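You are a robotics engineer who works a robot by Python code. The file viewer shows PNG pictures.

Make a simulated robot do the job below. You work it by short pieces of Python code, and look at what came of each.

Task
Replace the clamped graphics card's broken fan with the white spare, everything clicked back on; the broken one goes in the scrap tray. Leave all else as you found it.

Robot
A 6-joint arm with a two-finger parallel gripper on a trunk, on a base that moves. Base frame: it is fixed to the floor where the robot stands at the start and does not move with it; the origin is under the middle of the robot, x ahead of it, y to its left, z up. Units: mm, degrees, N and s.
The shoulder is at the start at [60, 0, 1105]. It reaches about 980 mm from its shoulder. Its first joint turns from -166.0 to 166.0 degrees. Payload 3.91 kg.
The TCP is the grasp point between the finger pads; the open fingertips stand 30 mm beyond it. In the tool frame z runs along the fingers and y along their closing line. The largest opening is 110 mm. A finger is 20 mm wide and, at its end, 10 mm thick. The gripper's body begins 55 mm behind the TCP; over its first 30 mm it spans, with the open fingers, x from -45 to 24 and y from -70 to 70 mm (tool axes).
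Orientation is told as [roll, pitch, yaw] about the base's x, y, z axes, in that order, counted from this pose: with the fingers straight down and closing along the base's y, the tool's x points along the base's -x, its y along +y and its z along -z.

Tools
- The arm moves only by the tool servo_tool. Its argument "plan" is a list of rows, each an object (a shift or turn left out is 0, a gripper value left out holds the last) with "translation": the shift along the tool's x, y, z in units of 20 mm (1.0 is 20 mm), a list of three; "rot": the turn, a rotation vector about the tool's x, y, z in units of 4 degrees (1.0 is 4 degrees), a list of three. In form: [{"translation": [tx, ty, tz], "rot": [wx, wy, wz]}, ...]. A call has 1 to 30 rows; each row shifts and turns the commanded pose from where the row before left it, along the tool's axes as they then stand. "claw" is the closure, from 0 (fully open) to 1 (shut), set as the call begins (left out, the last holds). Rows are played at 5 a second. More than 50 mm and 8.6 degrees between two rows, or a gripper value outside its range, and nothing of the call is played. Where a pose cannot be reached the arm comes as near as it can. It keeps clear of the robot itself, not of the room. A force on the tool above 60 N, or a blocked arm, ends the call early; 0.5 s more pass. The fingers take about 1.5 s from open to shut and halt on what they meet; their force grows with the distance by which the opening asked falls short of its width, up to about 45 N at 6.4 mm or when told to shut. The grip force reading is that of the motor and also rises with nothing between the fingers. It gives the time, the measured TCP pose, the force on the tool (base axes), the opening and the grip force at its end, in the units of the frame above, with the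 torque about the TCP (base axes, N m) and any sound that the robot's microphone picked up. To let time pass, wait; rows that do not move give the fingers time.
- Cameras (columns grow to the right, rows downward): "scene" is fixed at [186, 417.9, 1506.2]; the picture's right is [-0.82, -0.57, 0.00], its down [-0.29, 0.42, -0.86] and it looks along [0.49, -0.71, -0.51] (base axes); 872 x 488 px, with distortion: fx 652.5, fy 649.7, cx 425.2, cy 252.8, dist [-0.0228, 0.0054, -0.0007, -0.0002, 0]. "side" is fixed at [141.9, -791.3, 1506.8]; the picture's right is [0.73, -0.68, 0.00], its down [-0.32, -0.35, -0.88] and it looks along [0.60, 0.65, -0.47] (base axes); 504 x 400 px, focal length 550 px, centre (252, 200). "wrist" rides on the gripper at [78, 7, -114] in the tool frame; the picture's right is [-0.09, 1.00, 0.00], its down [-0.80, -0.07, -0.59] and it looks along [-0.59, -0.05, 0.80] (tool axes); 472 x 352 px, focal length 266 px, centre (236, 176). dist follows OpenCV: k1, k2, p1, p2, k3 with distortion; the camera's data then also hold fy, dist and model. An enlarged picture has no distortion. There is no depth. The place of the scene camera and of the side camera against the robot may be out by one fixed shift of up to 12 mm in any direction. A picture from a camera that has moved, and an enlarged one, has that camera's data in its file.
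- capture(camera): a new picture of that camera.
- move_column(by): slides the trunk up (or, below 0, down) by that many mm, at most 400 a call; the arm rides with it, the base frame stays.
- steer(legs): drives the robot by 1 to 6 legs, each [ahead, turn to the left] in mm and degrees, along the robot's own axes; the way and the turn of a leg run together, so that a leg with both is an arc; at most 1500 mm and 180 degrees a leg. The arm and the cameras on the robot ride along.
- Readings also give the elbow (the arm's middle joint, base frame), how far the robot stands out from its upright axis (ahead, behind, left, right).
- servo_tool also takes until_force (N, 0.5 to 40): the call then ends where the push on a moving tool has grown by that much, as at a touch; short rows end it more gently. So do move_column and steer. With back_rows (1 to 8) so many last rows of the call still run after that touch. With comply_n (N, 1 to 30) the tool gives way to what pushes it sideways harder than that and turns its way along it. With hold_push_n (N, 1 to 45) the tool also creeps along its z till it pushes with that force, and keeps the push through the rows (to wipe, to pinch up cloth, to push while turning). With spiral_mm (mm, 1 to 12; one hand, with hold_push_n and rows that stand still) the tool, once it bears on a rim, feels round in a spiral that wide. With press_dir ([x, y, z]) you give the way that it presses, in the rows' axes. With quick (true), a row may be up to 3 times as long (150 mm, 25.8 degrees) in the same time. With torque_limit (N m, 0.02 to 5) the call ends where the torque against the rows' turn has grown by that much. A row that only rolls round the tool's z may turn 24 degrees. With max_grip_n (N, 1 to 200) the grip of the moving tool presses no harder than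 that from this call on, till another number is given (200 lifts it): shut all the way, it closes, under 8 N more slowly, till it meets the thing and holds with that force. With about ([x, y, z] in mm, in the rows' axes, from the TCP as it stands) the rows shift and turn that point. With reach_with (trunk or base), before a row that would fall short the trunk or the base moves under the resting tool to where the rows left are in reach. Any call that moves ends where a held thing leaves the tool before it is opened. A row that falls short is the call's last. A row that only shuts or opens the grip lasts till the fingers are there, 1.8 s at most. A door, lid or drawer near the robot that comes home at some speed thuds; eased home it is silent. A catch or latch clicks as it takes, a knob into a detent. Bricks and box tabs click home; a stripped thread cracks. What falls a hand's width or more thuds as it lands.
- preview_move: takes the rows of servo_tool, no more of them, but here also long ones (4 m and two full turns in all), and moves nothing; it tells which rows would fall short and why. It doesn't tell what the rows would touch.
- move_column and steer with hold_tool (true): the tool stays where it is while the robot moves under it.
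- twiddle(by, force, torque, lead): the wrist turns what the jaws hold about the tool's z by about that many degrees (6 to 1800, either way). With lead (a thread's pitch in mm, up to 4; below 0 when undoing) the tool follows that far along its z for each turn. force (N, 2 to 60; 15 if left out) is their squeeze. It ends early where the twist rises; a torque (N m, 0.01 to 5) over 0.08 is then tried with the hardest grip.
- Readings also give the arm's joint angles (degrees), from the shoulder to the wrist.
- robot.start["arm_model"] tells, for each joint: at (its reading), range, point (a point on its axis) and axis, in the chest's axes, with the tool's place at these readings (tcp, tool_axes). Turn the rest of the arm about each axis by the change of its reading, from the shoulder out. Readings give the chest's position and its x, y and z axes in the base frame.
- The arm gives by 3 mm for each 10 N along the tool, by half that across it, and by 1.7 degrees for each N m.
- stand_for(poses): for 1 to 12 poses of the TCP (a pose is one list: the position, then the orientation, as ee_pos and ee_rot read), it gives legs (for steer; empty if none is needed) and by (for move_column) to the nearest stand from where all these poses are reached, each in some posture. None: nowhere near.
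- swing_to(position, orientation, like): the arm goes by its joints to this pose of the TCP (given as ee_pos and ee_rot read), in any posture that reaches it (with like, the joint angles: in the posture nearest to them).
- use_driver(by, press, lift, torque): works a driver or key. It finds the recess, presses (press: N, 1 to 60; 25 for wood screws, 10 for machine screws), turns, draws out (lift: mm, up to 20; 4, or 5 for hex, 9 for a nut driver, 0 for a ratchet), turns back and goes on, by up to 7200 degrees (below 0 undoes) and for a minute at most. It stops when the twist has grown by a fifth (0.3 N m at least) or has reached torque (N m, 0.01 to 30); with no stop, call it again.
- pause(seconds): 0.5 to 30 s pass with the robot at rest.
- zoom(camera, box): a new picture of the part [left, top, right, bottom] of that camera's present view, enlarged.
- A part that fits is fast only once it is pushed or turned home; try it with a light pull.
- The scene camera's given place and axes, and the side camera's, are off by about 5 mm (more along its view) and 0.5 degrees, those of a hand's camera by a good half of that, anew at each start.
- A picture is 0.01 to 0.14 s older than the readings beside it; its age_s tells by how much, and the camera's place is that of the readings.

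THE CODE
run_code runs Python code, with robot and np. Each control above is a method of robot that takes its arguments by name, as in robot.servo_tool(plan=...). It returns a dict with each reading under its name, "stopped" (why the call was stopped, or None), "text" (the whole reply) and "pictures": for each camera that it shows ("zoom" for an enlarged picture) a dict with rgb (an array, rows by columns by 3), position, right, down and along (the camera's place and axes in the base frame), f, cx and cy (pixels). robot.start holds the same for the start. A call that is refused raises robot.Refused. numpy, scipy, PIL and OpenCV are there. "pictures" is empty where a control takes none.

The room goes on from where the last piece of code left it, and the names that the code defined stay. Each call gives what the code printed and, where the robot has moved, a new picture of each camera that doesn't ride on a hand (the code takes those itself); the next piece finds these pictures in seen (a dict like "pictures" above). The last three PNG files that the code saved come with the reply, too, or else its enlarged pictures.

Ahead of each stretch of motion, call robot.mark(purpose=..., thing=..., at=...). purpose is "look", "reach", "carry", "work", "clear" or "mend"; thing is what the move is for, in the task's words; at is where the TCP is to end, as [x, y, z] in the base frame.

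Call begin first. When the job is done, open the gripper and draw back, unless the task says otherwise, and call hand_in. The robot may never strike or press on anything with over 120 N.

Request:
begin()

```text
The code runs in /workdir/runs/start0.
clock: 0.0
ee_pos: [329.5, -347.2, 1144.2]
ee_rot: [0.0, 0.0, 0.0]
force: [0.2, 0.3, 0.2]
ft_torque: [0.0, 0.02, 0.02]
grip_width: 110.1
grip_force: 0.1
joint angles: [52.2, 8.5, 0.0, 110.3, 0.0, 61.2, -52.2]
elbow: [117.3, -74.9, 1496.0]
trunk travel left (down, up): [-530.0, 80.0]
robot x, y, heading: [-0.3, 1.6, -0.1]
stands out: [385.0, 260.0, 263.0, 417.0]
chest position: [0.5, -0.6, 1105.3]
chest axes: [[1.0, 0.0, 0.0], [0.0, 1.0, 0.0], [0.0, 0.0, 1.0]]
at 0 s; pictures: scene, side
```

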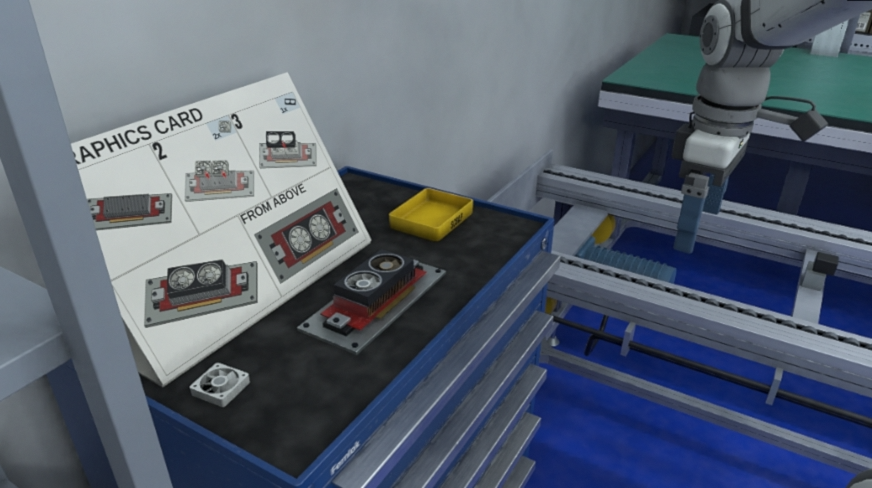

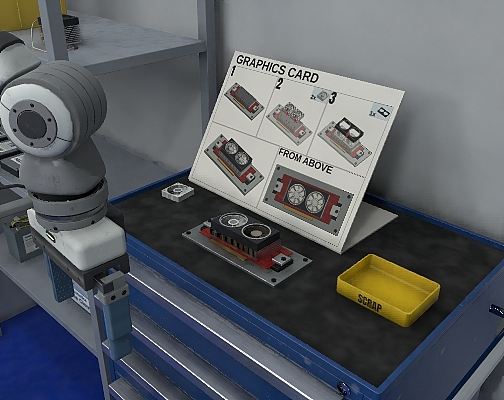

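```python
from PIL import Image
import json
def sv(p,name):
    Image.fromarray(p['rgb']).save(name)
print({k:v for k,v in robot.start.items() if k!='pictures'})
for k,p in robot.start['pictures'].items():
    print(k,{a:b for a,b in p.items() if a!='rgb'})
z1=robot.zoom(camera='scene',box=[290,235,455,360])['pictures']['zoom']; sv(z1,'a.png')
z2=robot.zoom(camera='scene',box=[60,70,380,390])['pictures']['zoom']; sv(z2,'b.png')
z3=robot.zoom(camera='side',box=[175,195,320,295])['pictures']['zoom']; sv(z3,'c.png')
print(z1['rgb'].shape,{a:b for a,b in z1.items() if a!='rgb'})
```

```text
{'stopped': None, 'text': 'clock: 0.0\nee_pos: [329.5, -347.2, 1144.2]\nee_rot: [0.0, 0.0, 0.0]\nforce: [0.2, 0.3, 0.2]\nft_torque: [0.0, 0.02, 0.02]\ngrip_width: 110.1\ngrip_force: 0.1\njoint angles: [52.2, 8.5, 0.0, 110.3, 0.0, 61.2, -52.2]\nelbow: [117.3, -74.9, 1496.0]\ntrunk travel left (down, up): [-530.0, 80.0]\nrobot x, y, heading: [-0.3, 1.6, -0.1]\nstands out: [385.0, 260.0, 263.0, 417.0]\nchest position: [0.5, -0.6, 1105.3]\nchest axes: [[1.0, 0.0, 0.0], [0.0, 1.0, 0.0], [0.0, 0.0, 1.0]]', 'clock': 0.0, 'ee_pos': [329.5, -347.2, 1144.2], 'ee_rot': [0.0, 0.0, 0.0], 'force': [0.2, 0.3, 0.2], 'ft_torque': [0.0, 0.02, 0.02], 'grip_width': 110.1, 'grip_force': 0.1, 'joint angles': [52.2, 8.5, 0.0, 110.3, 0.0, 61.2, -52.2], 'elbow': [117.3, -74.9, 1496.0], 'trunk travel left (down, up)': [-530.0, 80.0], 'robot x, y, heading': [-0.3, 1.6, -0.1], 'stands out': [385.0, 260.0, 263.0, 417.0], 'chest position': [0.5, -0.6, 1105.3], 'chest axes': [[1.0, 0.0, 0.0], [0.0, 1.0, 0.0], [0.0, 0.0, 1.0]], 'arm_model': {'at': [52.17, 8.51, 0.0, 110.25, 0.0, 61.23, -52.16], 'range': [[-164.0, 164.0], [-84.0, 118.0], [0.0, 0.0], [2.0, 147.0], [-164.0, 164.0], [-115.0, 115.0], [-172.0, 172.0]], 'point':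 [[60.0, 0.0, -159.8], [60.0, 0.0, 0.2], [70.8, -14.0, 118.8], [119.2, -76.3, 390.2], [194.0, -172.6, 366.3], [329.3, -346.8, 245.2], [329.3, -346.8, 175.2]], 'axis': [[0.0, 0.0, -1.0], [0.7898, 0.6134, 0.0], [0.0, 0.0, 0.0], [0.7898, 0.6134, 0.0], [0.5377, -0.6923, -0.4812], [0.7898, 0.6134, 0.0], [0.0, -0.0001, -1.0]], 'slides': [False, False, False, False, False, False, False], 'tcp': [329.3, -346.8, 40.2], 'tool_axes': [[-1.0, 0.0001, 0.0], [0.0001, 1.0, -0.0001], [0.0, -0.0001, -1.0]]}}
scene {'position': array([ 186. ,  417.9, 1506.2]), 'right': array([-0.8186, -0.5743,  0.    ]), 'down': array([-0.2916,  0.4156, -0.8615]), 'along': array([ 0.4948, -0.7052, -0.5077]), 'f': 652.5, 'cx': 425.2, 'cy': 252.8, 'fy': 649.7, 'dist': array([-0.0228,  0.0054, -0.0007, -0.0002,  0.    ]), 'model': 'radial', 'age_s': 0.033}
wrist {'position': array([ 251. , -341. , 1258.3]), 'right': array([8.690e-02, 9.962e-01, 3.000e-04]), 'down': array([ 0.8019, -0.0701,  0.5933]), 'along': array([ 0.5911, -0.0513, -0.8049]), 'f': 266.0, 'cx': 236.0, 'cy': 176.0, 'age_s': 0.044}
side {'position': array([ 141.9, -791.3, 1506.8]), 'right': array([ 0.734 , -0.6792,  0.    ]), 'down': array([-0.3209, -0.3468, -0.8813]), 'along': array([ 0.5986,  0.6469, -0.4725]), 'f': 549.5, 'cx': 252.0, 'cy': 200.0, 'age_s': 0.015}
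(487, 872, 3) {'position': array([ 186. ,  417.9, 1506.2]), 'right': array([-0.8186, -0.5743,  0.    ]), 'down': array([-0.2916,  0.4156, -0.8615]), 'along': array([ 0.4948, -0.7052, -0.5077]), 'f': 2527.5, 'cx': 640.4, 'cy': 69.1, 'age_s': 0.033}
at 0 s; pictures: a.png, b.png, c.png
```

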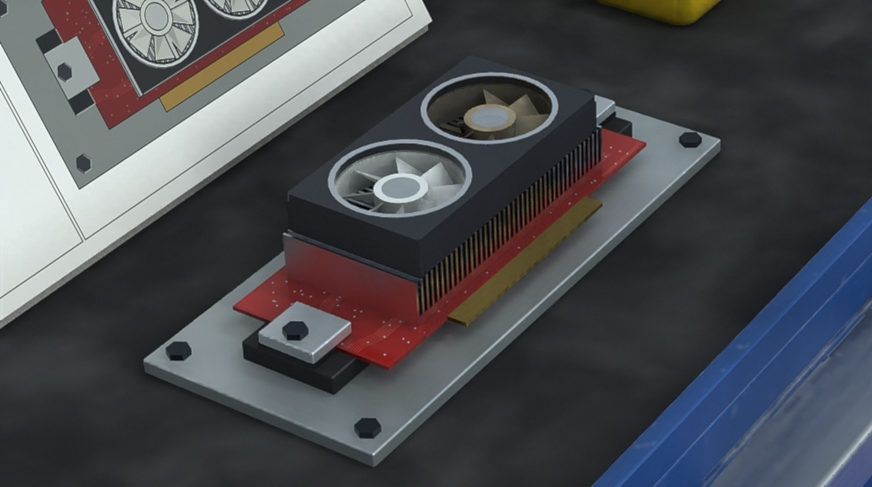

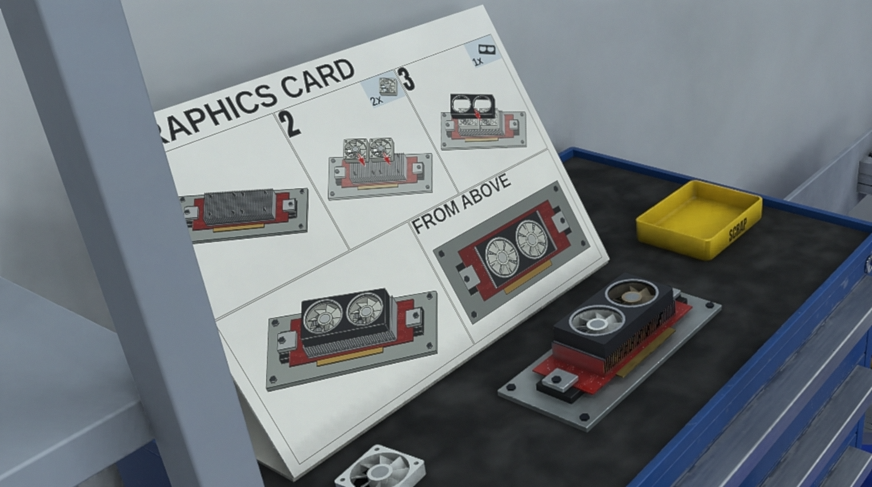

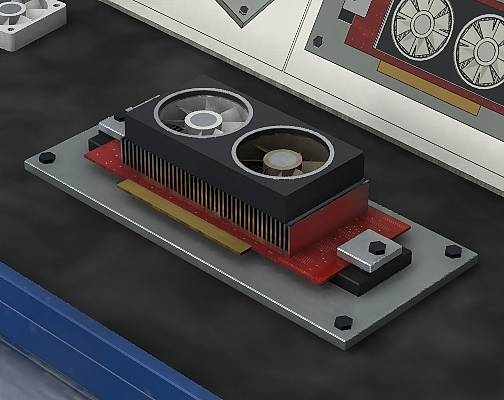

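```python
Z={}
def zm(cam,box,name):
    p=robot.zoom(camera=cam,box=box)['pictures']['zoom']; sv(p,name+'.png'); Z[name]=p; return p
Z['card_sc']=z1; Z['card_si']=z3
zm('scene',[170,110,270,210],'p2'); zm('scene',[240,90,330,180],'p3'); zm('scene',[180,355,260,415],'fan_sc')
```

```text
at 0 s; pictures: p2.png, p3.png, fan_sc.png
```

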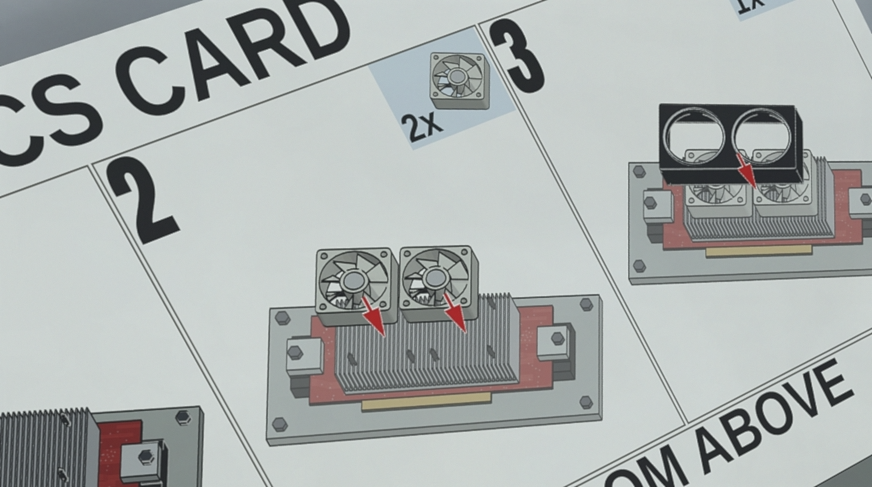

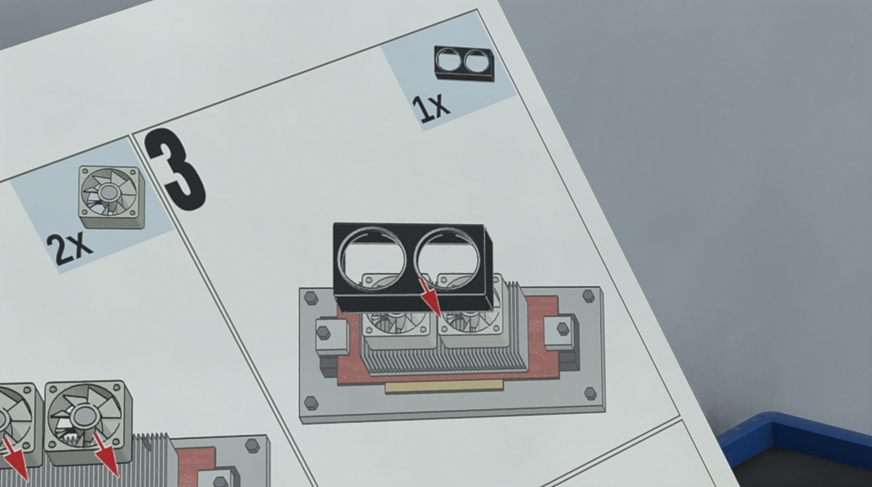

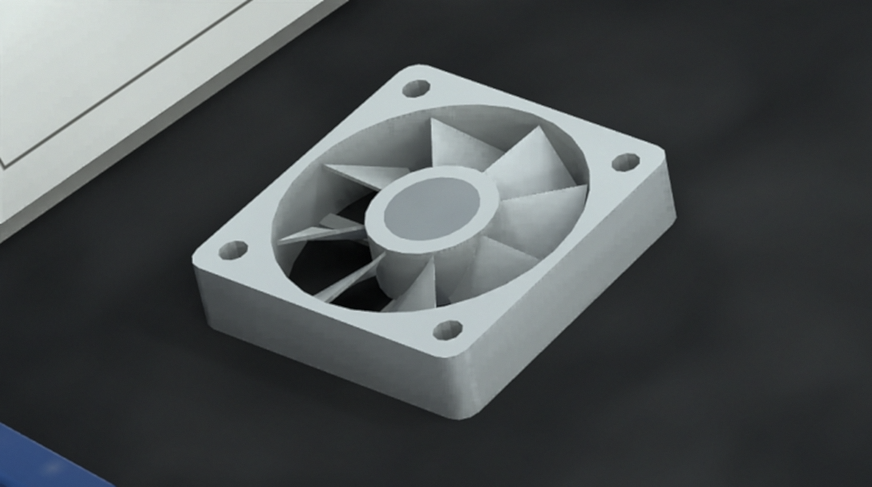

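```python
zm('side',[215,65,330,155],'q1'); zm('side',[300,90,400,180],'q2'); zm('side',[152,172,202,212],'fan_si')
```

```text
at 0 s; pictures: q1.png, q2.png, fan_si.png
```

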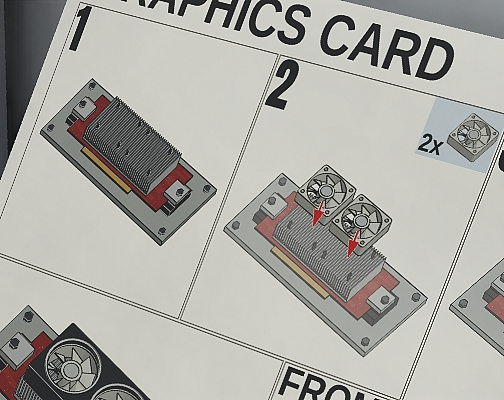

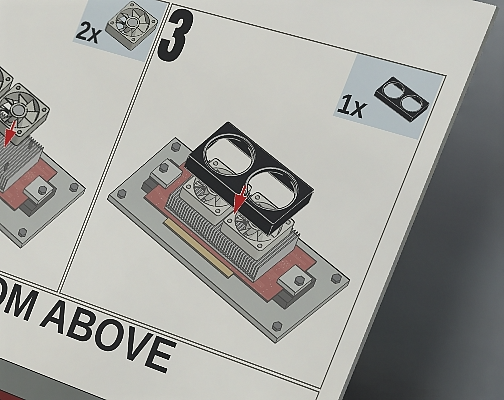

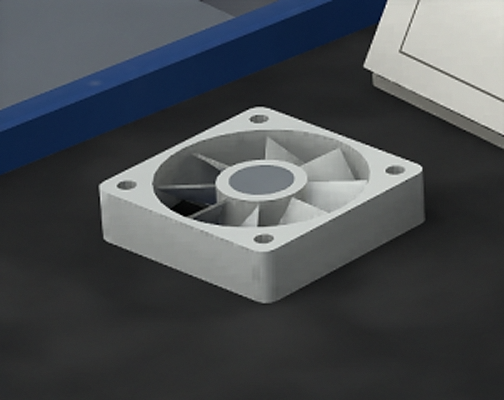

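```python
import cv2
np.set_printoptions(precision=1,suppress=True)
def ray(p,u,v):
    if 'dist' in p and p.get('dist') is not None:
        K=np.array([[p['f'],0,p['cx']],[0,p.get('fy',p['f']),p['cy']],[0,0,1.]])
        x,y=cv2.undistortPoints(np.array([[[u,v]]],float),K,np.array(p['dist'],float))[0,0]
    else:
        x=(u-p['cx'])/p['f']; y=(v-p['cy'])/p.get('fy',p['f'])
    d=x*np.array(p['right'])+y*np.array(p['down'])+np.array(p['along'])
    return np.array(p['position'],float),d/np.linalg.norm(d)
def tri(*obs):
    A=np.zeros((3,3));b=np.zeros(3);R=[]
    for p,u,v in obs:
        o,d=ray(p,u,v);M=np.eye(3)-np.outer(d,d);A+=M;b+=M@o;R.append((o,M))
    X=np.linalg.solve(A,b)
    return X,[round(float(np.linalg.norm(M@(X-o))),1) for o,M in R]
def onz(p,u,v,z):
    o,d=ray(p,u,v);return o+d*(z-o[2])/d[2]
def proj(p,X):
    d=np.array(X,float)-p['position']; z=d@p['along']
    return np.array([p['cx']+p['f']*(d@p['right'])/z,p['cy']+p.get('fy',p['f'])*(d@p['down'])/z])
a=Z['card_sc'];b=Z['card_si']
pairs={'bolt near-left':((367,427),(47,157)),'bolt near-right':((690,138),(343,322)),'bolt far-left':((178,349),None),
'white hub':((400,187),(203,119)),'brown hub':((490,117),(283,159)),
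'shroud NL':((417,240),(126,111)),'shroud NR':((595,92),(286,196)),'shroud FR':((472,56),(363,151)),'shroud FL':((288,194),(203,75)),
'plate NL':((374,455),(24,160)),'plate NR':((720,140),(346,342))}
for k,(u,v) in pairs.items():
    if v: print(k,*tri((a,*u),(b,*v)))
a=Z['fan_sc'];b=Z['fan_si']
for k,(u,v) in {'h1':((447,329),(127,185)),'h2':((625,162),(263,238)),'h3':((416,88),(394,170)),'h4':((232,250),(259,118)),'hub':((432,208),(261,179))}.items():
    print(k,*tri((a,*u),(b,*v)))
zm('scene',[375,175,490,250],'tray_sc'); zm('side',[325,240,450,335],'tray_si')
sv(robot.start['pictures']['wrist'],'w.png')
```

```text
bolt near-left [644.1 -75.9 974. ] [0.0, 0.0]
bolt near-right [ 656.4 -287.   974.9] [0.3, 0.3]
white hub [ 689.7 -151.  1012.1] [0.4, 0.4]
brown hub [ 692.9 -207.2 1012.1] [0.3, 0.3]
shroud NL [ 660.3 -124.5 1016.3] [0.4, 0.4]
shroud NR [ 666.4 -237.7 1016.7] [0.6, 0.6]
shroud FR [ 722.2 -233.5 1016.2] [0.1, 0.1]
shroud FL [ 715.8 -121.  1015.5] [0.2, 0.2]
plate NL [634.6 -67.8 972.2] [0.3, 0.3]
plate NR [ 648.7 -296.5  972.3] [0.0, 0.0]
h1 [706.1  89.7 977.6] [0.2, 0.2]
h2 [712.7  50.4 977.8] [0.2, 0.2]
h3 [752.   57.3 977.6] [0.4, 0.4]
h4 [745.4  96.8 977.5] [0.3, 0.3]
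hub [729.   73.5 977.2] [0.2, 0.2]
at 0 s; pictures: tray_sc.png, tray_si.png, w.png
```

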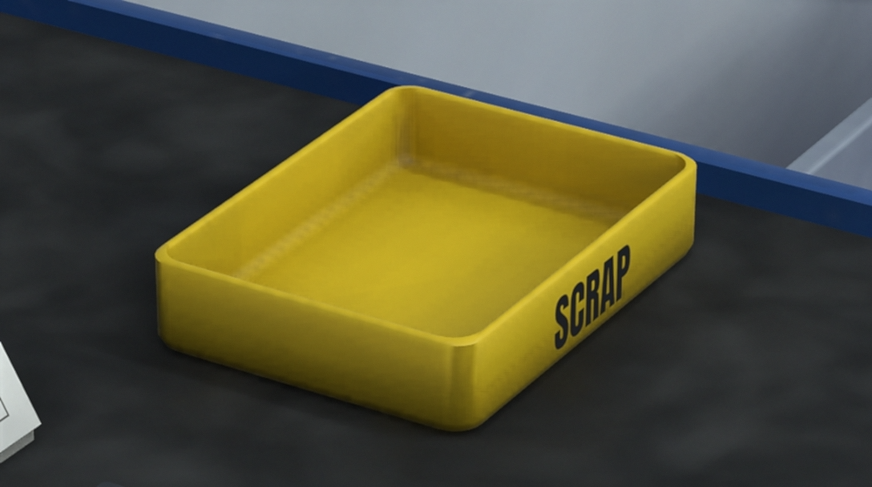

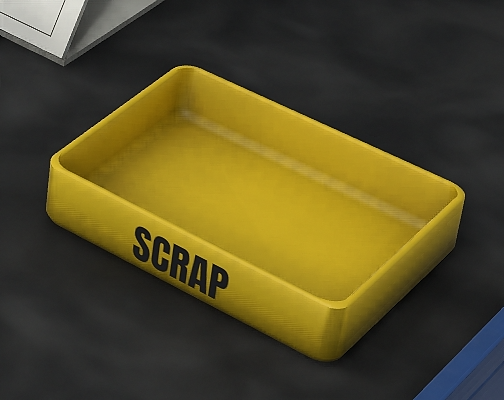

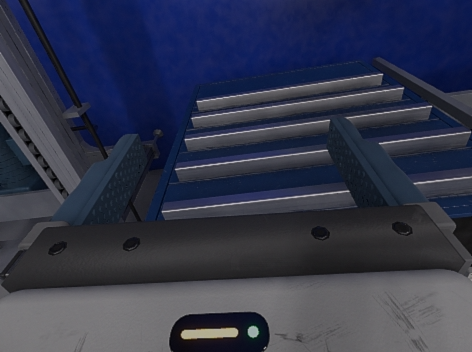

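```python
a=Z['tray_sc'];b=Z['tray_si']
for k,(u,v) in {'NL':((462,342),(52,160)),'NR':((692,160),(338,305)),'FR':((402,87),(463,192)),'FL':((158,256),(183,67)),'NLb':((462,431),(49,215))}.items():
    print('tray',k,*tri((a,*u),(b,*v)))
S=robot.start['pictures']
for k,(u,v) in {'poster bot right':((371,241),(341,250)),'top right':((289,72),(405,91)),'bot left':((163,384),(188,178))}.items():
    print(k,*tri((S['scene'],*u),(S['side'],*v)))
print('fan bottom',tri((Z['fan_sc'],463,419),(Z['fan_si'],103,240)), tri((Z['fan_sc'],676,215),(Z['fan_si'],267,303)))
print('table corners',[onz(S['scene'],u,v,966) for u,v in [(297,478),(545,222),(345,172),(145,395)]])
zm('scene',[325,270,385,325],'c1'); zm('scene',[365,245,425,300],'c2'); zm('side',[232,212,297,272],'c3')
```

```text
tray NL [ 715.3 -369.4  995.1] [0.5, 0.5]
tray NR [ 722.3 -493.1  995.4] [0.6, 0.6]
tray FR [ 815.9 -487.5  994.2] [1.1, 1.1]
tray FL [ 808.1 -363.4  994. ] [1.4, 1.4]
tray NLb [ 715.5 -370.1  968.7] [0.4, 0.4]
poster bot right [ 804.  -304.4  973.1] [1.6, 1.6]
top right [ 950.9 -300.1 1230.6] [1.7, 1.7]
bot left [785.2 113.6 972.2] [0.1, 0.1]
fan bottom (array([701.4,  93.1, 965.1]), [0.4, 0.4]) (array([709.3,  45.7, 965.6]), [0.1, 0.1])
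table corners [array([557.1, 118.7, 966. ]), array([ 600.5, -543. ,  966. ]), array([1038. , -507.7,  966. ]), array([793.2, 134.5, 966. ])]
at 0 s; pictures: c1.png, c2.png, c3.png
```

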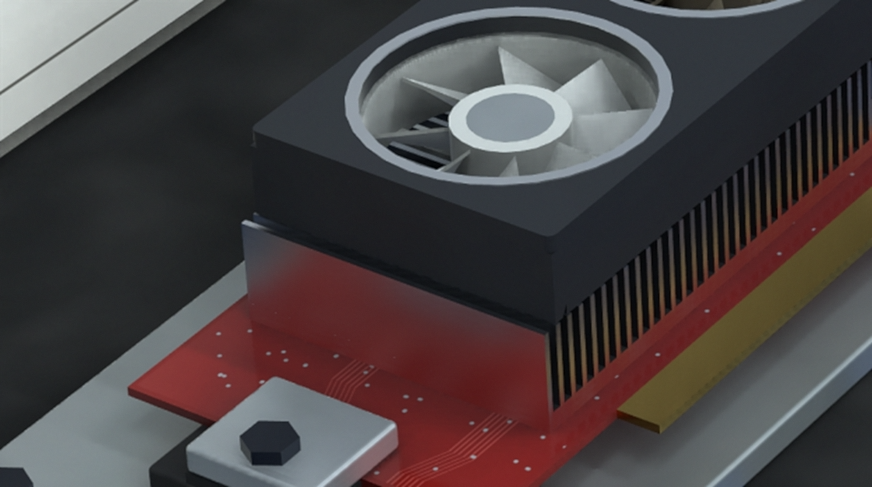

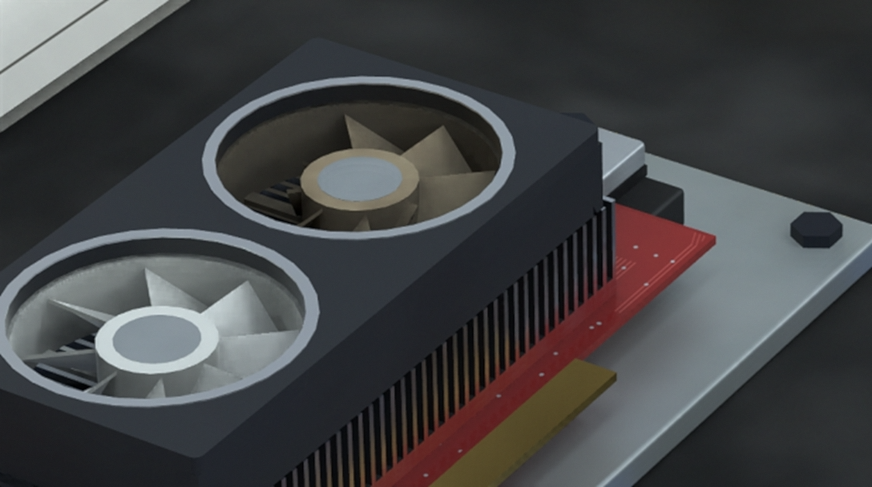

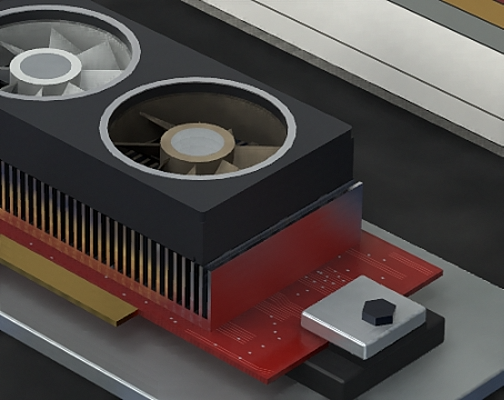

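```python
zm('scene',[655,170,745,260],'g1'); zm('side',[35,255,150,370],'g2')
from PIL import ImageDraw
def overlay(p,pts,name,lines=()):
    im=Image.fromarray(p['rgb']).convert('RGB'); d=ImageDraw.Draw(im)
    for X in pts:
        u,v=proj(p,X); d.ellipse([u-2,v-2,u+2,v+2],outline=(255,0,0))
    for A,B in lines:
        d.line([tuple(proj(p,A)),tuple(proj(p,B))],fill=(0,255,0))
    im.save(name)
P=np.array(robot.start['ee_pos'])
pts=[P+[dx,s*dy,-30] for dx in(-10,10) for s in(-1,1) for dy in(55,65)]
overlay(Z['g1'],pts,'g1.png');overlay(Z['g2'],pts,'g2.png')
```

```text
at 0 s; pictures: g1.png, g2.png
```

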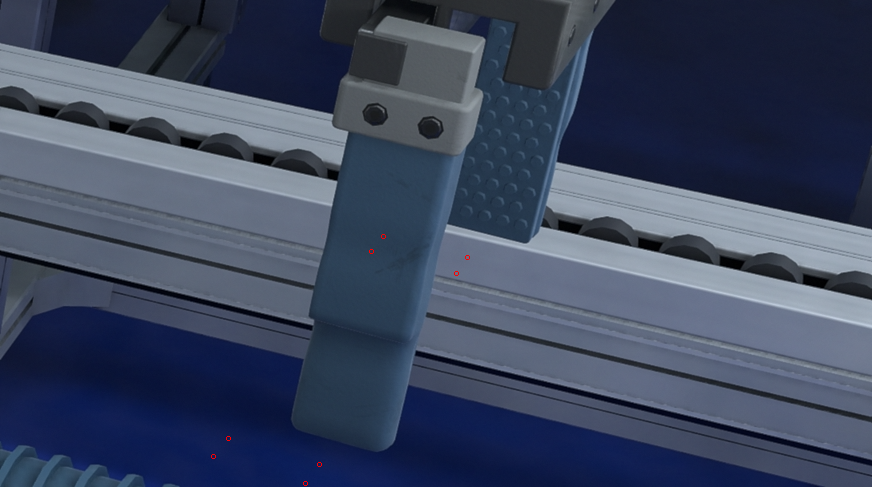

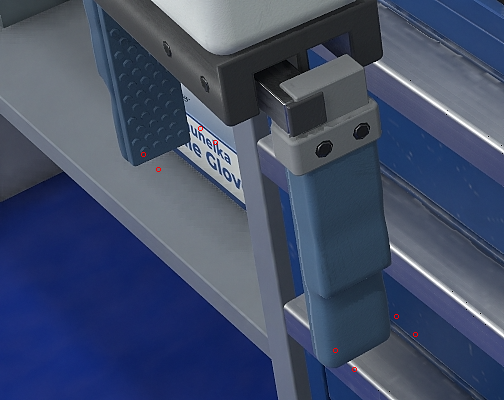

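```python
X,e=tri((Z['g1'],388,452),(Z['g2'],122,152)); print(X,e,X-(P+[-10,65,-30]))
X,e=tri((Z['g1'],530,243),(Z['g2'],313,350)); print(X,e,X-(P+[-10,-55,-30]))
from scipy.spatial.transform import Rotation as Ro
R0=np.diag([-1.,1,-1])
def Rm(rpy): return Ro.from_euler('xyz',rpy,degrees=True).as_matrix()@R0
def rows_from(p0,r0,poses):
    rows=[];p=np.array(p0,float);R=Rm(r0)
    for q,r in poses:
        R2=Rm(r);q=np.array(q,float)
        rows.append({'translation':(R.T@(q-p)/20).tolist(),'rot':(Ro.from_matrix(R.T@R2).as_rotvec(degrees=True)/4).tolist()})
        p,R=q,R2
    return rows
r=robot.preview_move(plan=rows_from(P,[0,0,0],[([700,-185,1090],[0,0,93.4]),([700,-185,1030],[0,0,93.4]),([640,10,1000],[0,0,93.4]),([780,-430,1010],[0,0,93.4]),([745,70,995],[0,0,100])]))
print(r['text'])
```

```text
[ 308.1 -289.8 1124. ] [2.3, 2.3] [-11.4  -7.6   9.8]
[ 308.  -408.6 1124.5] [2.1, 2.1] [-11.5  -6.4  10.3]
would fall short: row 4, 5 (row 4: the arm is stretched; short by 102.0 mm and 0.0 degrees; another posture of the arm reaches the last pose; with reach_with the robot looks for a place from which the rows are in reach)
at 0 s; pictures: scene, side
```

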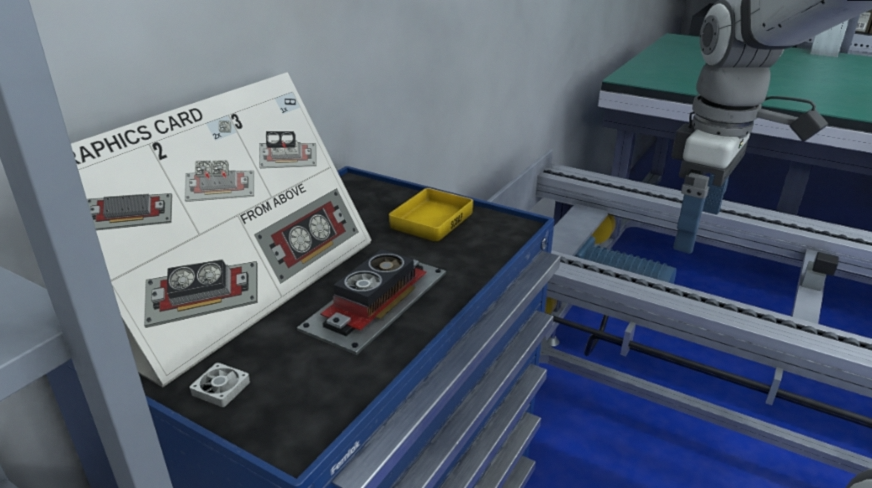

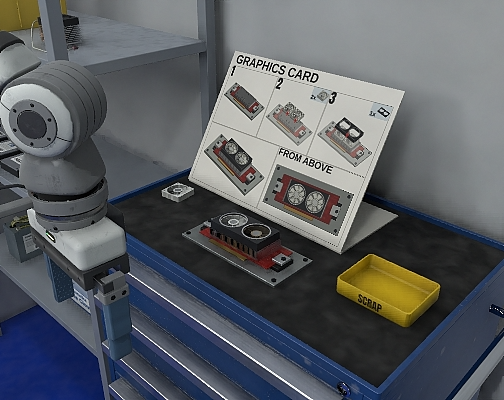

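```python
poses=[[702,-172,1090,0,0,93.4],[702,-172,1020,0,0,93.4],[640,15,985,0,0,93.4],[777,-421,995,0,0,93.4],[777,-421,1070,0,0,93.4],[740,80,985,0,0,100],[740,80,1070,0,0,100]]
print(robot.stand_for(poses=poses))
# drawer handle front
print(tri((S['scene'],560,256),(S['side'],330,398)))
zm('scene',[330,200,600,488],'front')
```

```text
{'stopped': None, 'text': 'legs: [[0.0, -18.4], [237.2, 0.0], [0.0, 18.4]]\nby: 0.0', 'legs': [[0.0, -18.4], [237.2, 0.0], [0.0, 18.4]], 'by': 0.0, 'pictures': {}}
(array([ 550.2, -490.7,  944.8]), [7.5, 7.5])
at 0 s; pictures: scene, side, front.png
```

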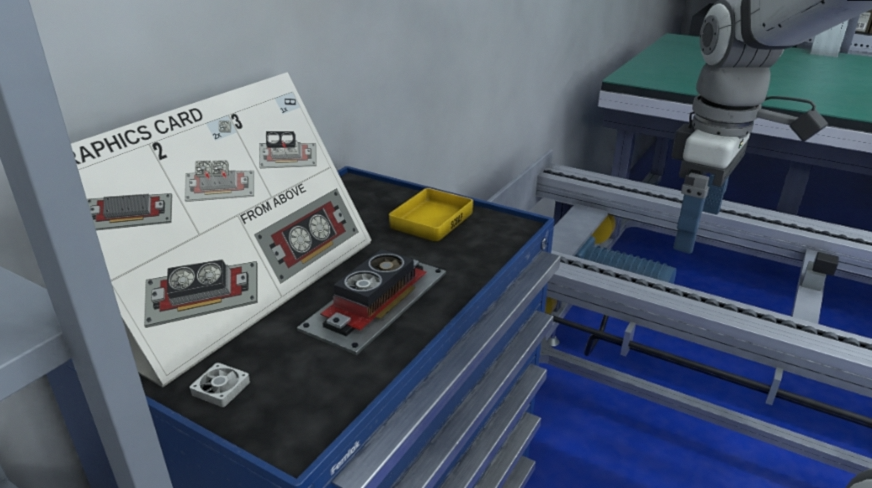

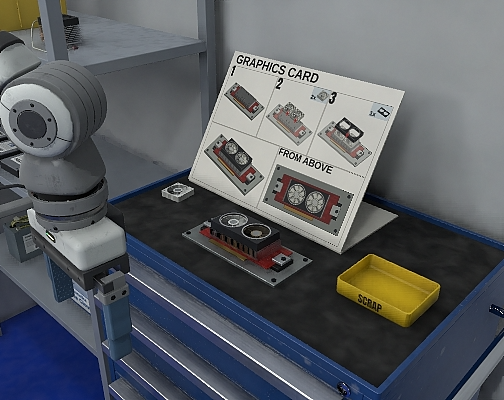

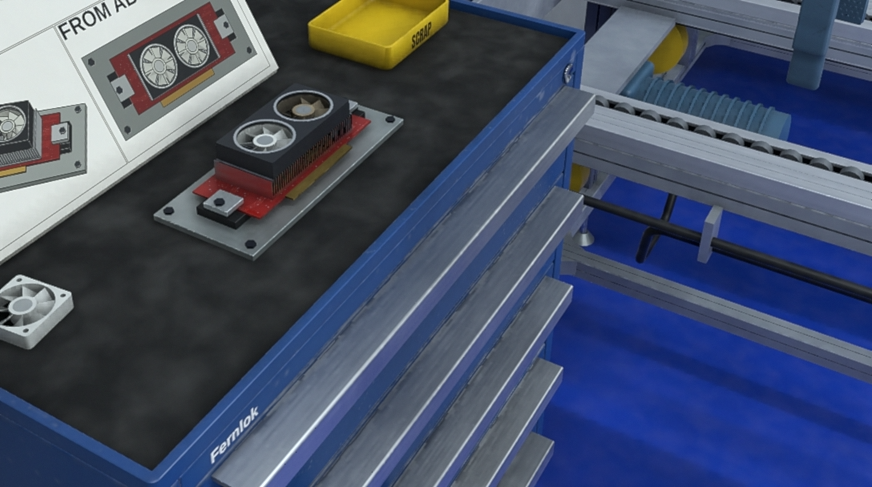

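```python
last=dict(robot.start)
def show(r):
    global last
    last=r
    print(' | '.join(l for l in r['text'].split('\n') if not l.startswith(('elbow','stands','chest axes','trunk'))))
    return r
def smooth_path(p0,r0,vias,r1,step=35,rstep=7.5,blend=25,nmin=2):
    pts=[np.array(p0,float)]+[np.array(v,float) for v in vias]
    poly=[pts[0]]
    for i in range(1,len(pts)-1):
        a,b,c=pts[i-1:i+2]
        la,lc=np.linalg.norm(a-b),np.linalg.norm(c-b)
        A=b+(a-b)/la*min(blend,la*(0.9 if i==1 else .5));C=b+(c-b)/lc*min(blend,lc*(0.9 if i==len(pts)-2 else .5))
        for t in np.linspace(0,1,12): poly.append((1-t)**2*A+2*t*(1-t)*b+t*t*C)
    poly.append(pts[-1]);poly=np.array(poly)
    s=np.r_[0,np.cumsum(np.linalg.norm(np.diff(poly,axis=0),axis=1))]
    r0=np.array(r0,float);r1=np.array(r1,float)
    n=int(max(nmin,np.ceil(1.5*s[-1]/step),np.ceil(1.5*np.linalg.norm(r1-r0)/rstep)))
    out=[]
    for k in range(1,n+1):
        t=k/n;e=3*t*t-2*t**3
        out.append((np.array([np.interp(e*s[-1],s,poly[:,j]) for j in range(3)]),r0+(r1-r0)*e))
    return out
def go(vias,rot,width=None,step=40,rstep=8,blend=25,nmin=2,**kw):
    p0,r0=last['ee_pos'],last['ee_rot']
    rows=rows_from(p0,r0,smooth_path(p0,r0,vias,rot,step,rstep,blend,nmin))
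    if width is not None: kw['claw']=1-width/110
    return show(robot.servo_tool(plan=rows,**kw))
robot.mark(purpose='reach',thing='shroud of the graphics card',at=[702,-172,1065])
show(robot.steer(legs=[[170,0]]))
if not last['stopped']:
    go([[690,-176,1110],[702,-172,1065]],[0,0,93.4],width=78,blend=40)
    sv(robot.capture(camera='wrist')['pictures']['wrist'],'w.png')
```

```text
clock: 1.8 | ee_pos: [506.7, -346.4, 1145.5] | ee_rot: [0.0, 0.0, 0.0] | force: [-0.5, -0.2, 0.2] | ft_torque: [-0.02, -0.04, 0.02] | grip_width: 110.1 | grip_force: 0.1 | joint angles: [52.2, 8.5, 0.0, 110.2, 0.0, 61.3, -52.1] | robot x, y, heading: [178.7, -0.1, -0.2] | chest position: [176.5, -0.9, 1105.6]
clock: 5.9 | ee_pos: [702.3, -172.1, 1064.3] | ee_rot: [0.0, 0.1, 93.6] | force: [0.1, 0.3, 0.4] | ft_torque: [0.02, 0.01, 0.02] | grip_width: 77.9 | grip_force: 0.1 | joint angles: [20.3, 21.0, 0.0, 106.6, -0.1, 52.4, -113.8] | joints allow a turn about the tool's z of: [280.0, -60.0] | robot x, y, heading: [176.0, 1.0, 0.1] | chest position: [176.8, -0.8, 1105.6]
at 6 s; pictures: scene, side, w.png
```

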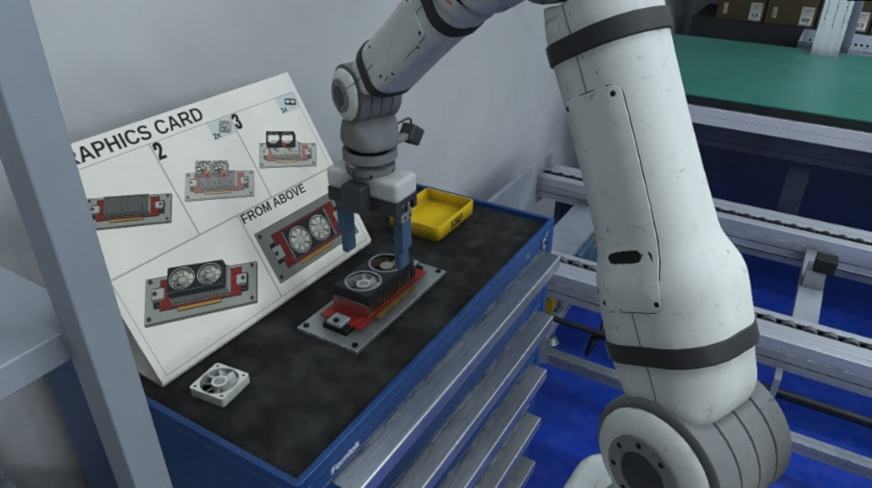

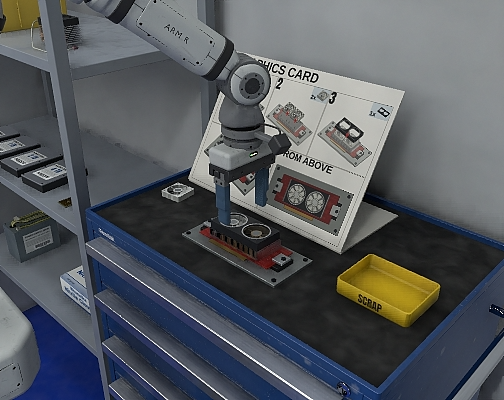

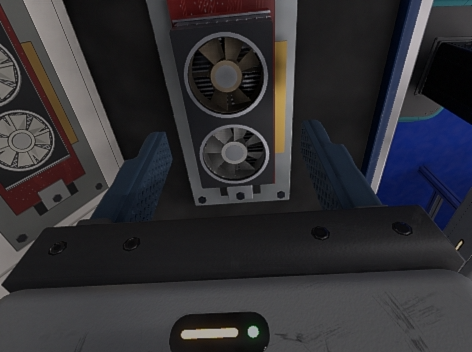

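```python
zm('scene',[325,225,425,305],'h1'); zm('side',[205,180,290,260],'h2'); zm('wrist',[130,0,340,210],'h3')
print({a:b for a,b in Z['h3'].items() if a!='rgb'})
```

```text
{'position': array([ 699.1, -250.9, 1178.3]), 'right': array([-1.,  0., -0.]), 'down': array([0. , 0.8, 0.6]), 'along': array([ 0. ,  0.6, -0.8]), 'f': 445.9, 'cx': 237.7, 'cy': 295.0, 'age_s': 0.048}
at 6 s; pictures: h1.png, h2.png, h3.png
```

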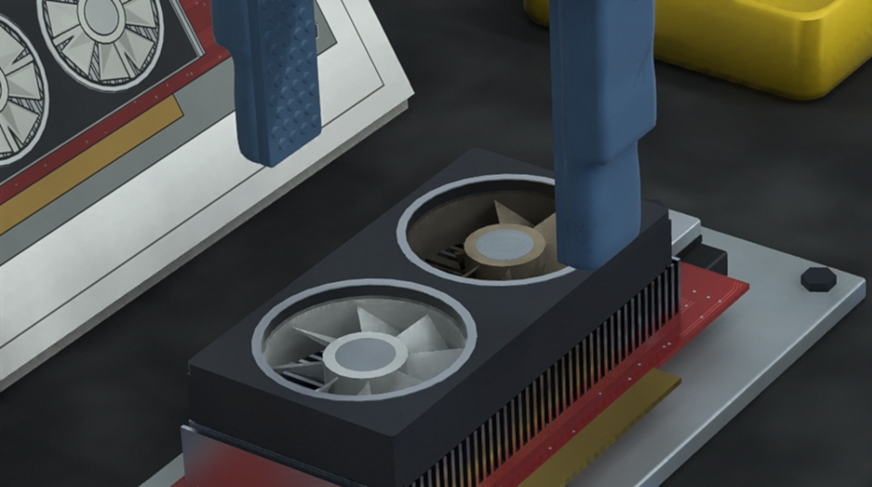

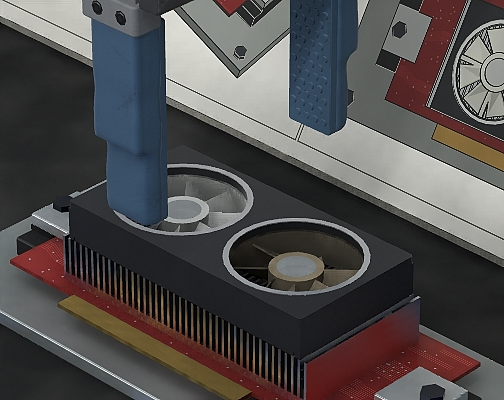

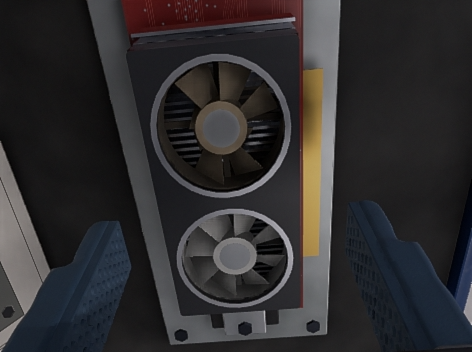

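```python
P=np.array(last['ee_pos']);R=Rm(last['ee_rot'])
def T(x,y,z): return P+R@np.array([x,y,z])
# tool x -> -y base ; tool y -> -x base
a,b,w=Z['h1'],Z['h2'],Z['h3']
for nm,u,v,t in [('far inner +y',(271,168),(289,119),(-10,-39,30)),('far inner -y',(322,134),(329,136),(10,-39,30)),('near outer +y',(590,272),(106,209),(-10,49,30)),('near outer -y',(640,236),(148,228),(10,49,30))]:
    X,e=tri((a,*u),(b,*v)); print(nm,X,e,X-T(*t))
print('wrist proj tips',[proj(w,T(x,y,30)) for x in(10,-10) for y in(-39,39)])
for z in (1000,1002,1004,1006):
    print(z,onz(w,221,127,z),onz(w,234.5,256,z))
```

```text
far inner +y [ 728.  -166.  1040.5] [0.8, 0.8] [-12.6  -6.3   6.2]
far inner -y [ 729.1 -185.2 1040.6] [0.4, 0.4] [-12.8  -5.5   6.3]
near outer +y [ 639.4 -171.3 1041.2] [0.9, 0.9] [-13.3  -6.1   6.9]
near outer -y [ 640.6 -190.9 1041.1] [0.1, 0.1] [-13.4  -5.7   6.8]
wrist proj tips [array([123.4, 218.2]), array([344.3, 199.9]), array([136. , 265.3]), array([341.5, 249.6])]
1000 [ 707.1 -200.6 1000. ] [ 703.6 -142.  1000. ]
1002 [ 707.  -201.2 1002. ] [ 703.6 -143.2 1002. ]
1004 [ 706.9 -201.8 1004. ] [ 703.5 -144.4 1004. ]
1006 [ 706.8 -202.3 1006. ] [ 703.5 -145.6 1006. ]
at 6 s; pictures: none, as the robot has not moved
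```

```python
OFF=np.array([13.3,5.7,-6.6])
def still(n,**kw): return show(robot.servo_tool(plan=[{} for _ in range(n)],**kw))
robot.mark(purpose='reach',thing='shroud of the graphics card',at=[704.6,-173.5,1026.5])
go([[704.6,-173.5,1026.5]],[0,0,93.4],step=20)
if not last['stopped']:
    still(1,claw=1.0)
zm('scene',[325,245,425,325],'h1'); zm('side',[205,195,290,275],'h2'); zm('wrist',[100,0,372,250],'shroud_w0')
```

```text
clock: 7.0 | ee_pos: [702.8, -174.0, 1026.1] | ee_rot: [0.0, 0.0, 93.6] | force: [0.1, 0.0, 0.5] | ft_torque: [0.03, 0.02, -0.04] | grip_width: 77.9 | grip_force: 0.1 | joint angles: [20.4, 24.4, 0.0, 108.2, 0.0, 47.4, -113.8] | joints allow a turn about the tool's z of: [280.0, -60.0] | robot x, y, heading: [176.0, 1.0, 0.1] | chest position: [177.0, -1.0, 1105.6]
clock: 8.2 | ee_pos: [703.2, -173.9, 1026.1] | ee_rot: [-0.2, 0.1, 93.1] | force: [1.1, -3.5, 0.6] | mean force: [0.6, -0.7, 0.3] | ft_torque: [-0.02, 0.01, -0.02] | grip_width: 56.7 | grip_force: 44.2 | joint angles: [20.3, 24.4, 0.0, 108.2, -0.1, 47.3, -113.5] | joints allow a turn about the tool's z of: [280.0, -60.0] | robot x, y, heading: [176.0, 1.0, 0.1] | chest position: [177.0, -1.1, 1105.6]
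at 8 s; pictures: scene, side, h1.png, h2.png, shroud_w0.png
```

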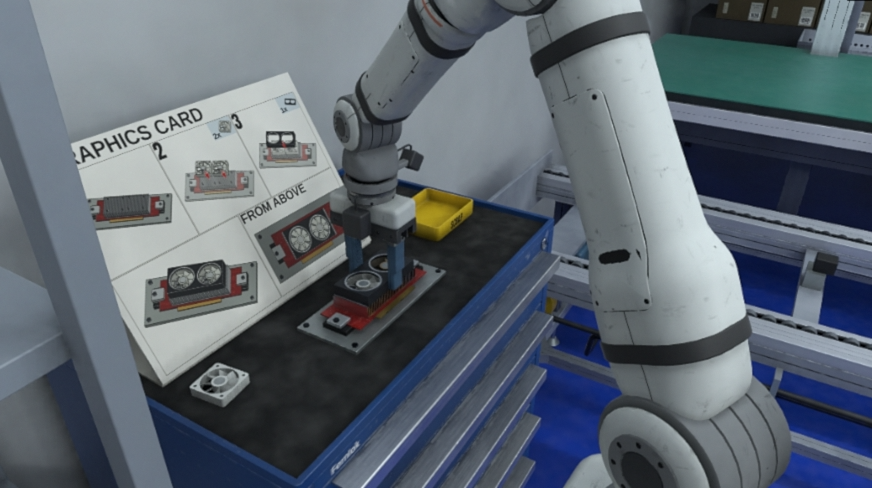

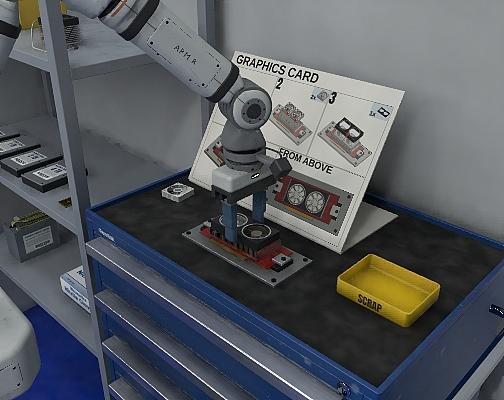

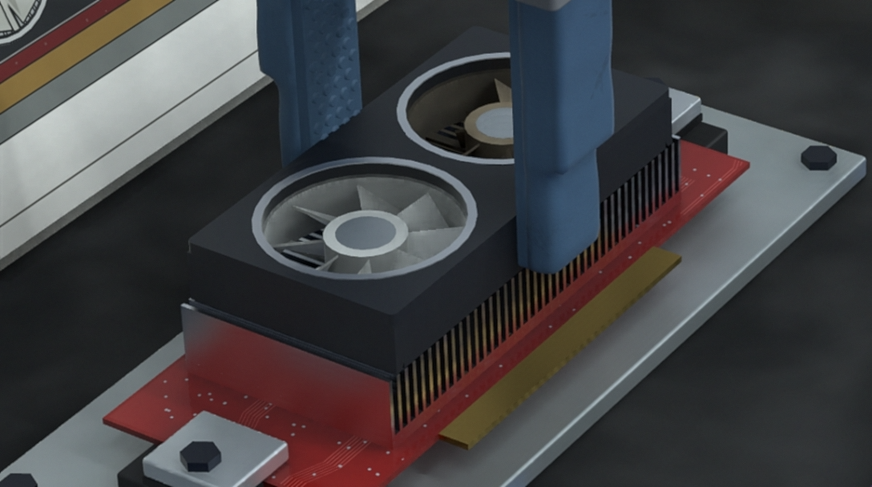

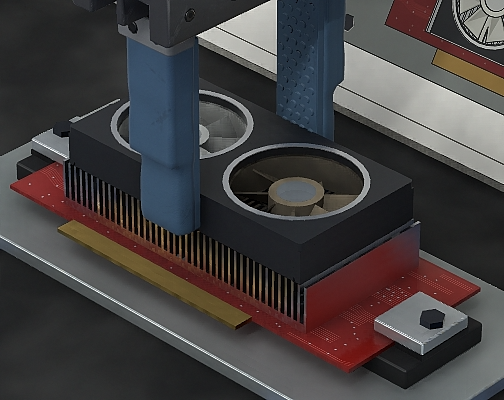

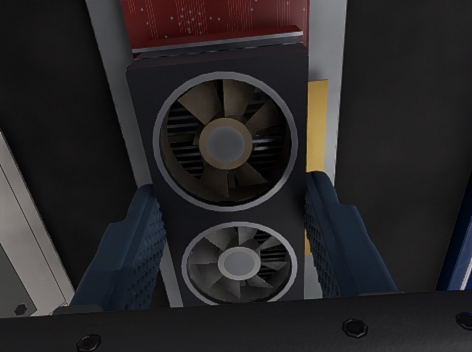

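```python
SH_HOME=(np.array(last['ee_pos']),np.array(last['ee_rot']))
def rel(steps,**kw):
    R=Rm(last['ee_rot'])
    return show(robot.servo_tool(plan=[{'translation':(R.T@np.array(s,float)/20).tolist()} for s in steps],**kw))
robot.mark(purpose='work',thing='shroud of the graphics card',at=[703.2,-173.9,1058])
rel([[0,0,2]]*7+[[0,0,4.5]]*4,until_force=40)
zm('scene',[325,235,425,325],'h1'); zm('side',[205,185,290,275],'h2'); zm('wrist',[100,0,372,250],'shroud_w1')
```

```text
clock: 10.8 | ee_pos: [705.4, -175.3, 1059.0] | ee_rot: [-0.1, 0.1, 93.1] | force: [-0.4, -0.8, -0.5] | ft_torque: [0.02, -0.01, 0.02] | grip_width: 56.7 | grip_force: 44.3 | joint angles: [20.4, 21.9, 0.0, 106.1, -0.1, 51.9, -113.6] | joints allow a turn about the tool's z of: [280.0, -50.0] | robot x, y, heading: [176.0, 1.0, 0.1] | chest position: [176.8, -0.9, 1105.6] | heard: pop
at 11 s; pictures: scene, side, h1.png, h2.png, shroud_w1.png
```

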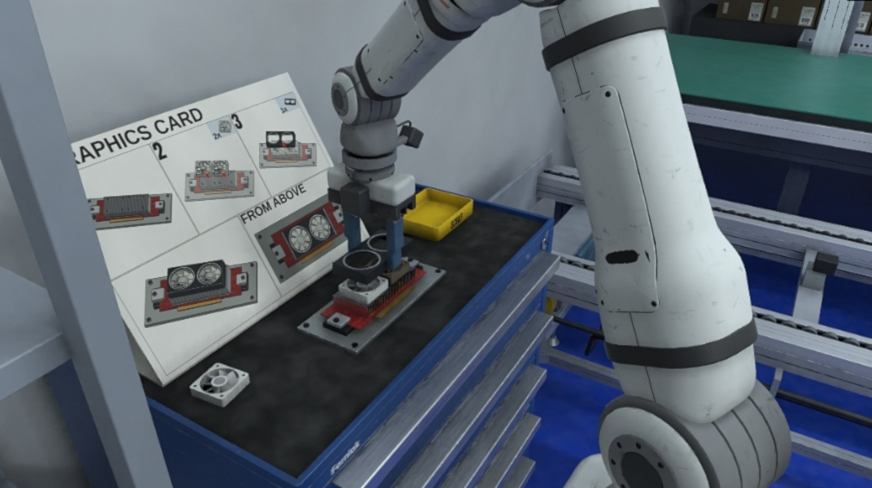

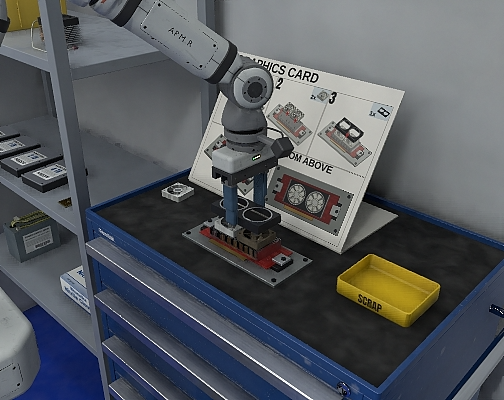

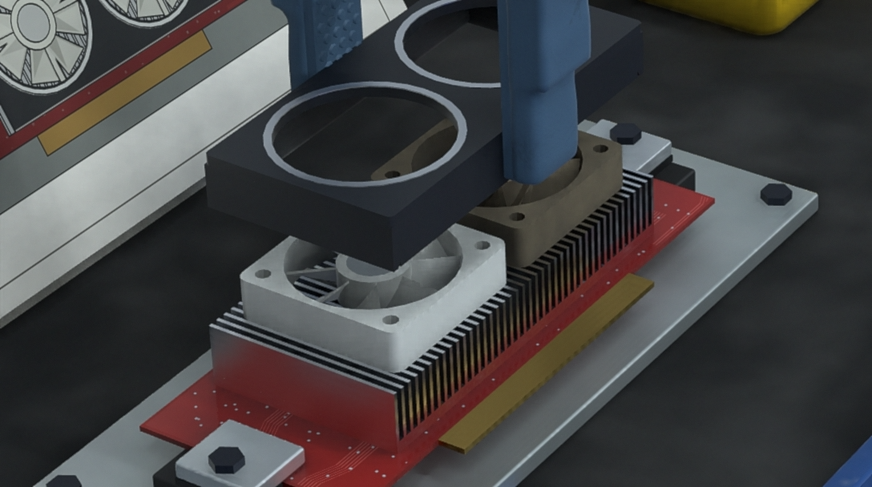

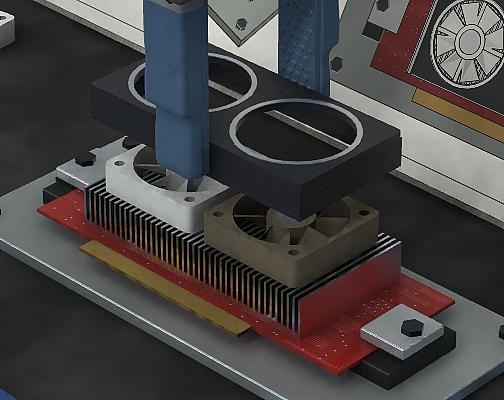

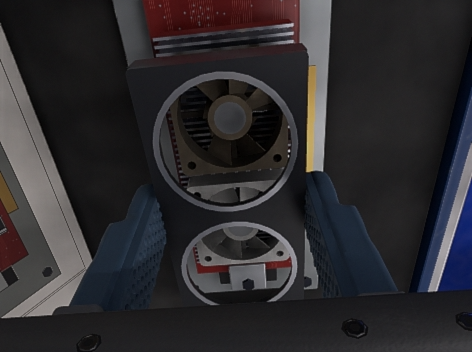

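```python
robot.mark(purpose='carry',thing='shroud of the graphics card',at=[645,20,991])
go([[700,-150,1066],[645,20,1055],[645,20,998]],[0,0,93.2],blend=35)
if not last['stopped']:
    rel([[0,0,-1.5]]*8,until_force=3)
zm('scene',[240,320,360,430],'h1'); zm('scene',[335,245,425,325],'f_sc'); zm('side',[205,200,290,275],'f_si')
```

```text
clock: 13.3 | ee_pos: [644.6, 22.1, 997.4] | ee_rot: [0.1, -0.2, 93.1] | force: [0.0, 0.6, -0.5] | ft_torque: [-0.01, 0.01, 0.0] | grip_width: 56.7 | grip_force: 45.3 | joint angles: [-2.9, 17.3, 0.0, 125.5, 0.3, 37.4, -90.6] | joints allow a turn about the tool's z of: [260.0, -80.0] | robot x, y, heading: [176.0, 1.0, 0.1] | chest position: [176.7, -0.9, 1105.6]
clock: 15.1 | ee_pos: [643.1, 22.2, 992.1] | ee_rot: [0.1, -0.1, 93.1] | force: [-0.2, -0.1, 1.4] | ft_torque: [-0.04, -0.01, -0.03] | grip_width: 56.7 | grip_force: 45.1 | joint angles: [-2.9, 17.9, 0.0, 126.0, 0.2, 36.2, -90.4] | joints allow a turn about the tool's z of: [260.0, -80.0] | robot x, y, heading: [176.0, 1.0, 0.1] | chest position: [176.8, -0.9, 1105.6] | stopped in row 6: the force on the tool changed by as much as was asked; the commanded pose now lies on the row's line, as far along as the tool got
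at 15 s; pictures: scene, side, h1.png, f_sc.png, f_si.png
```

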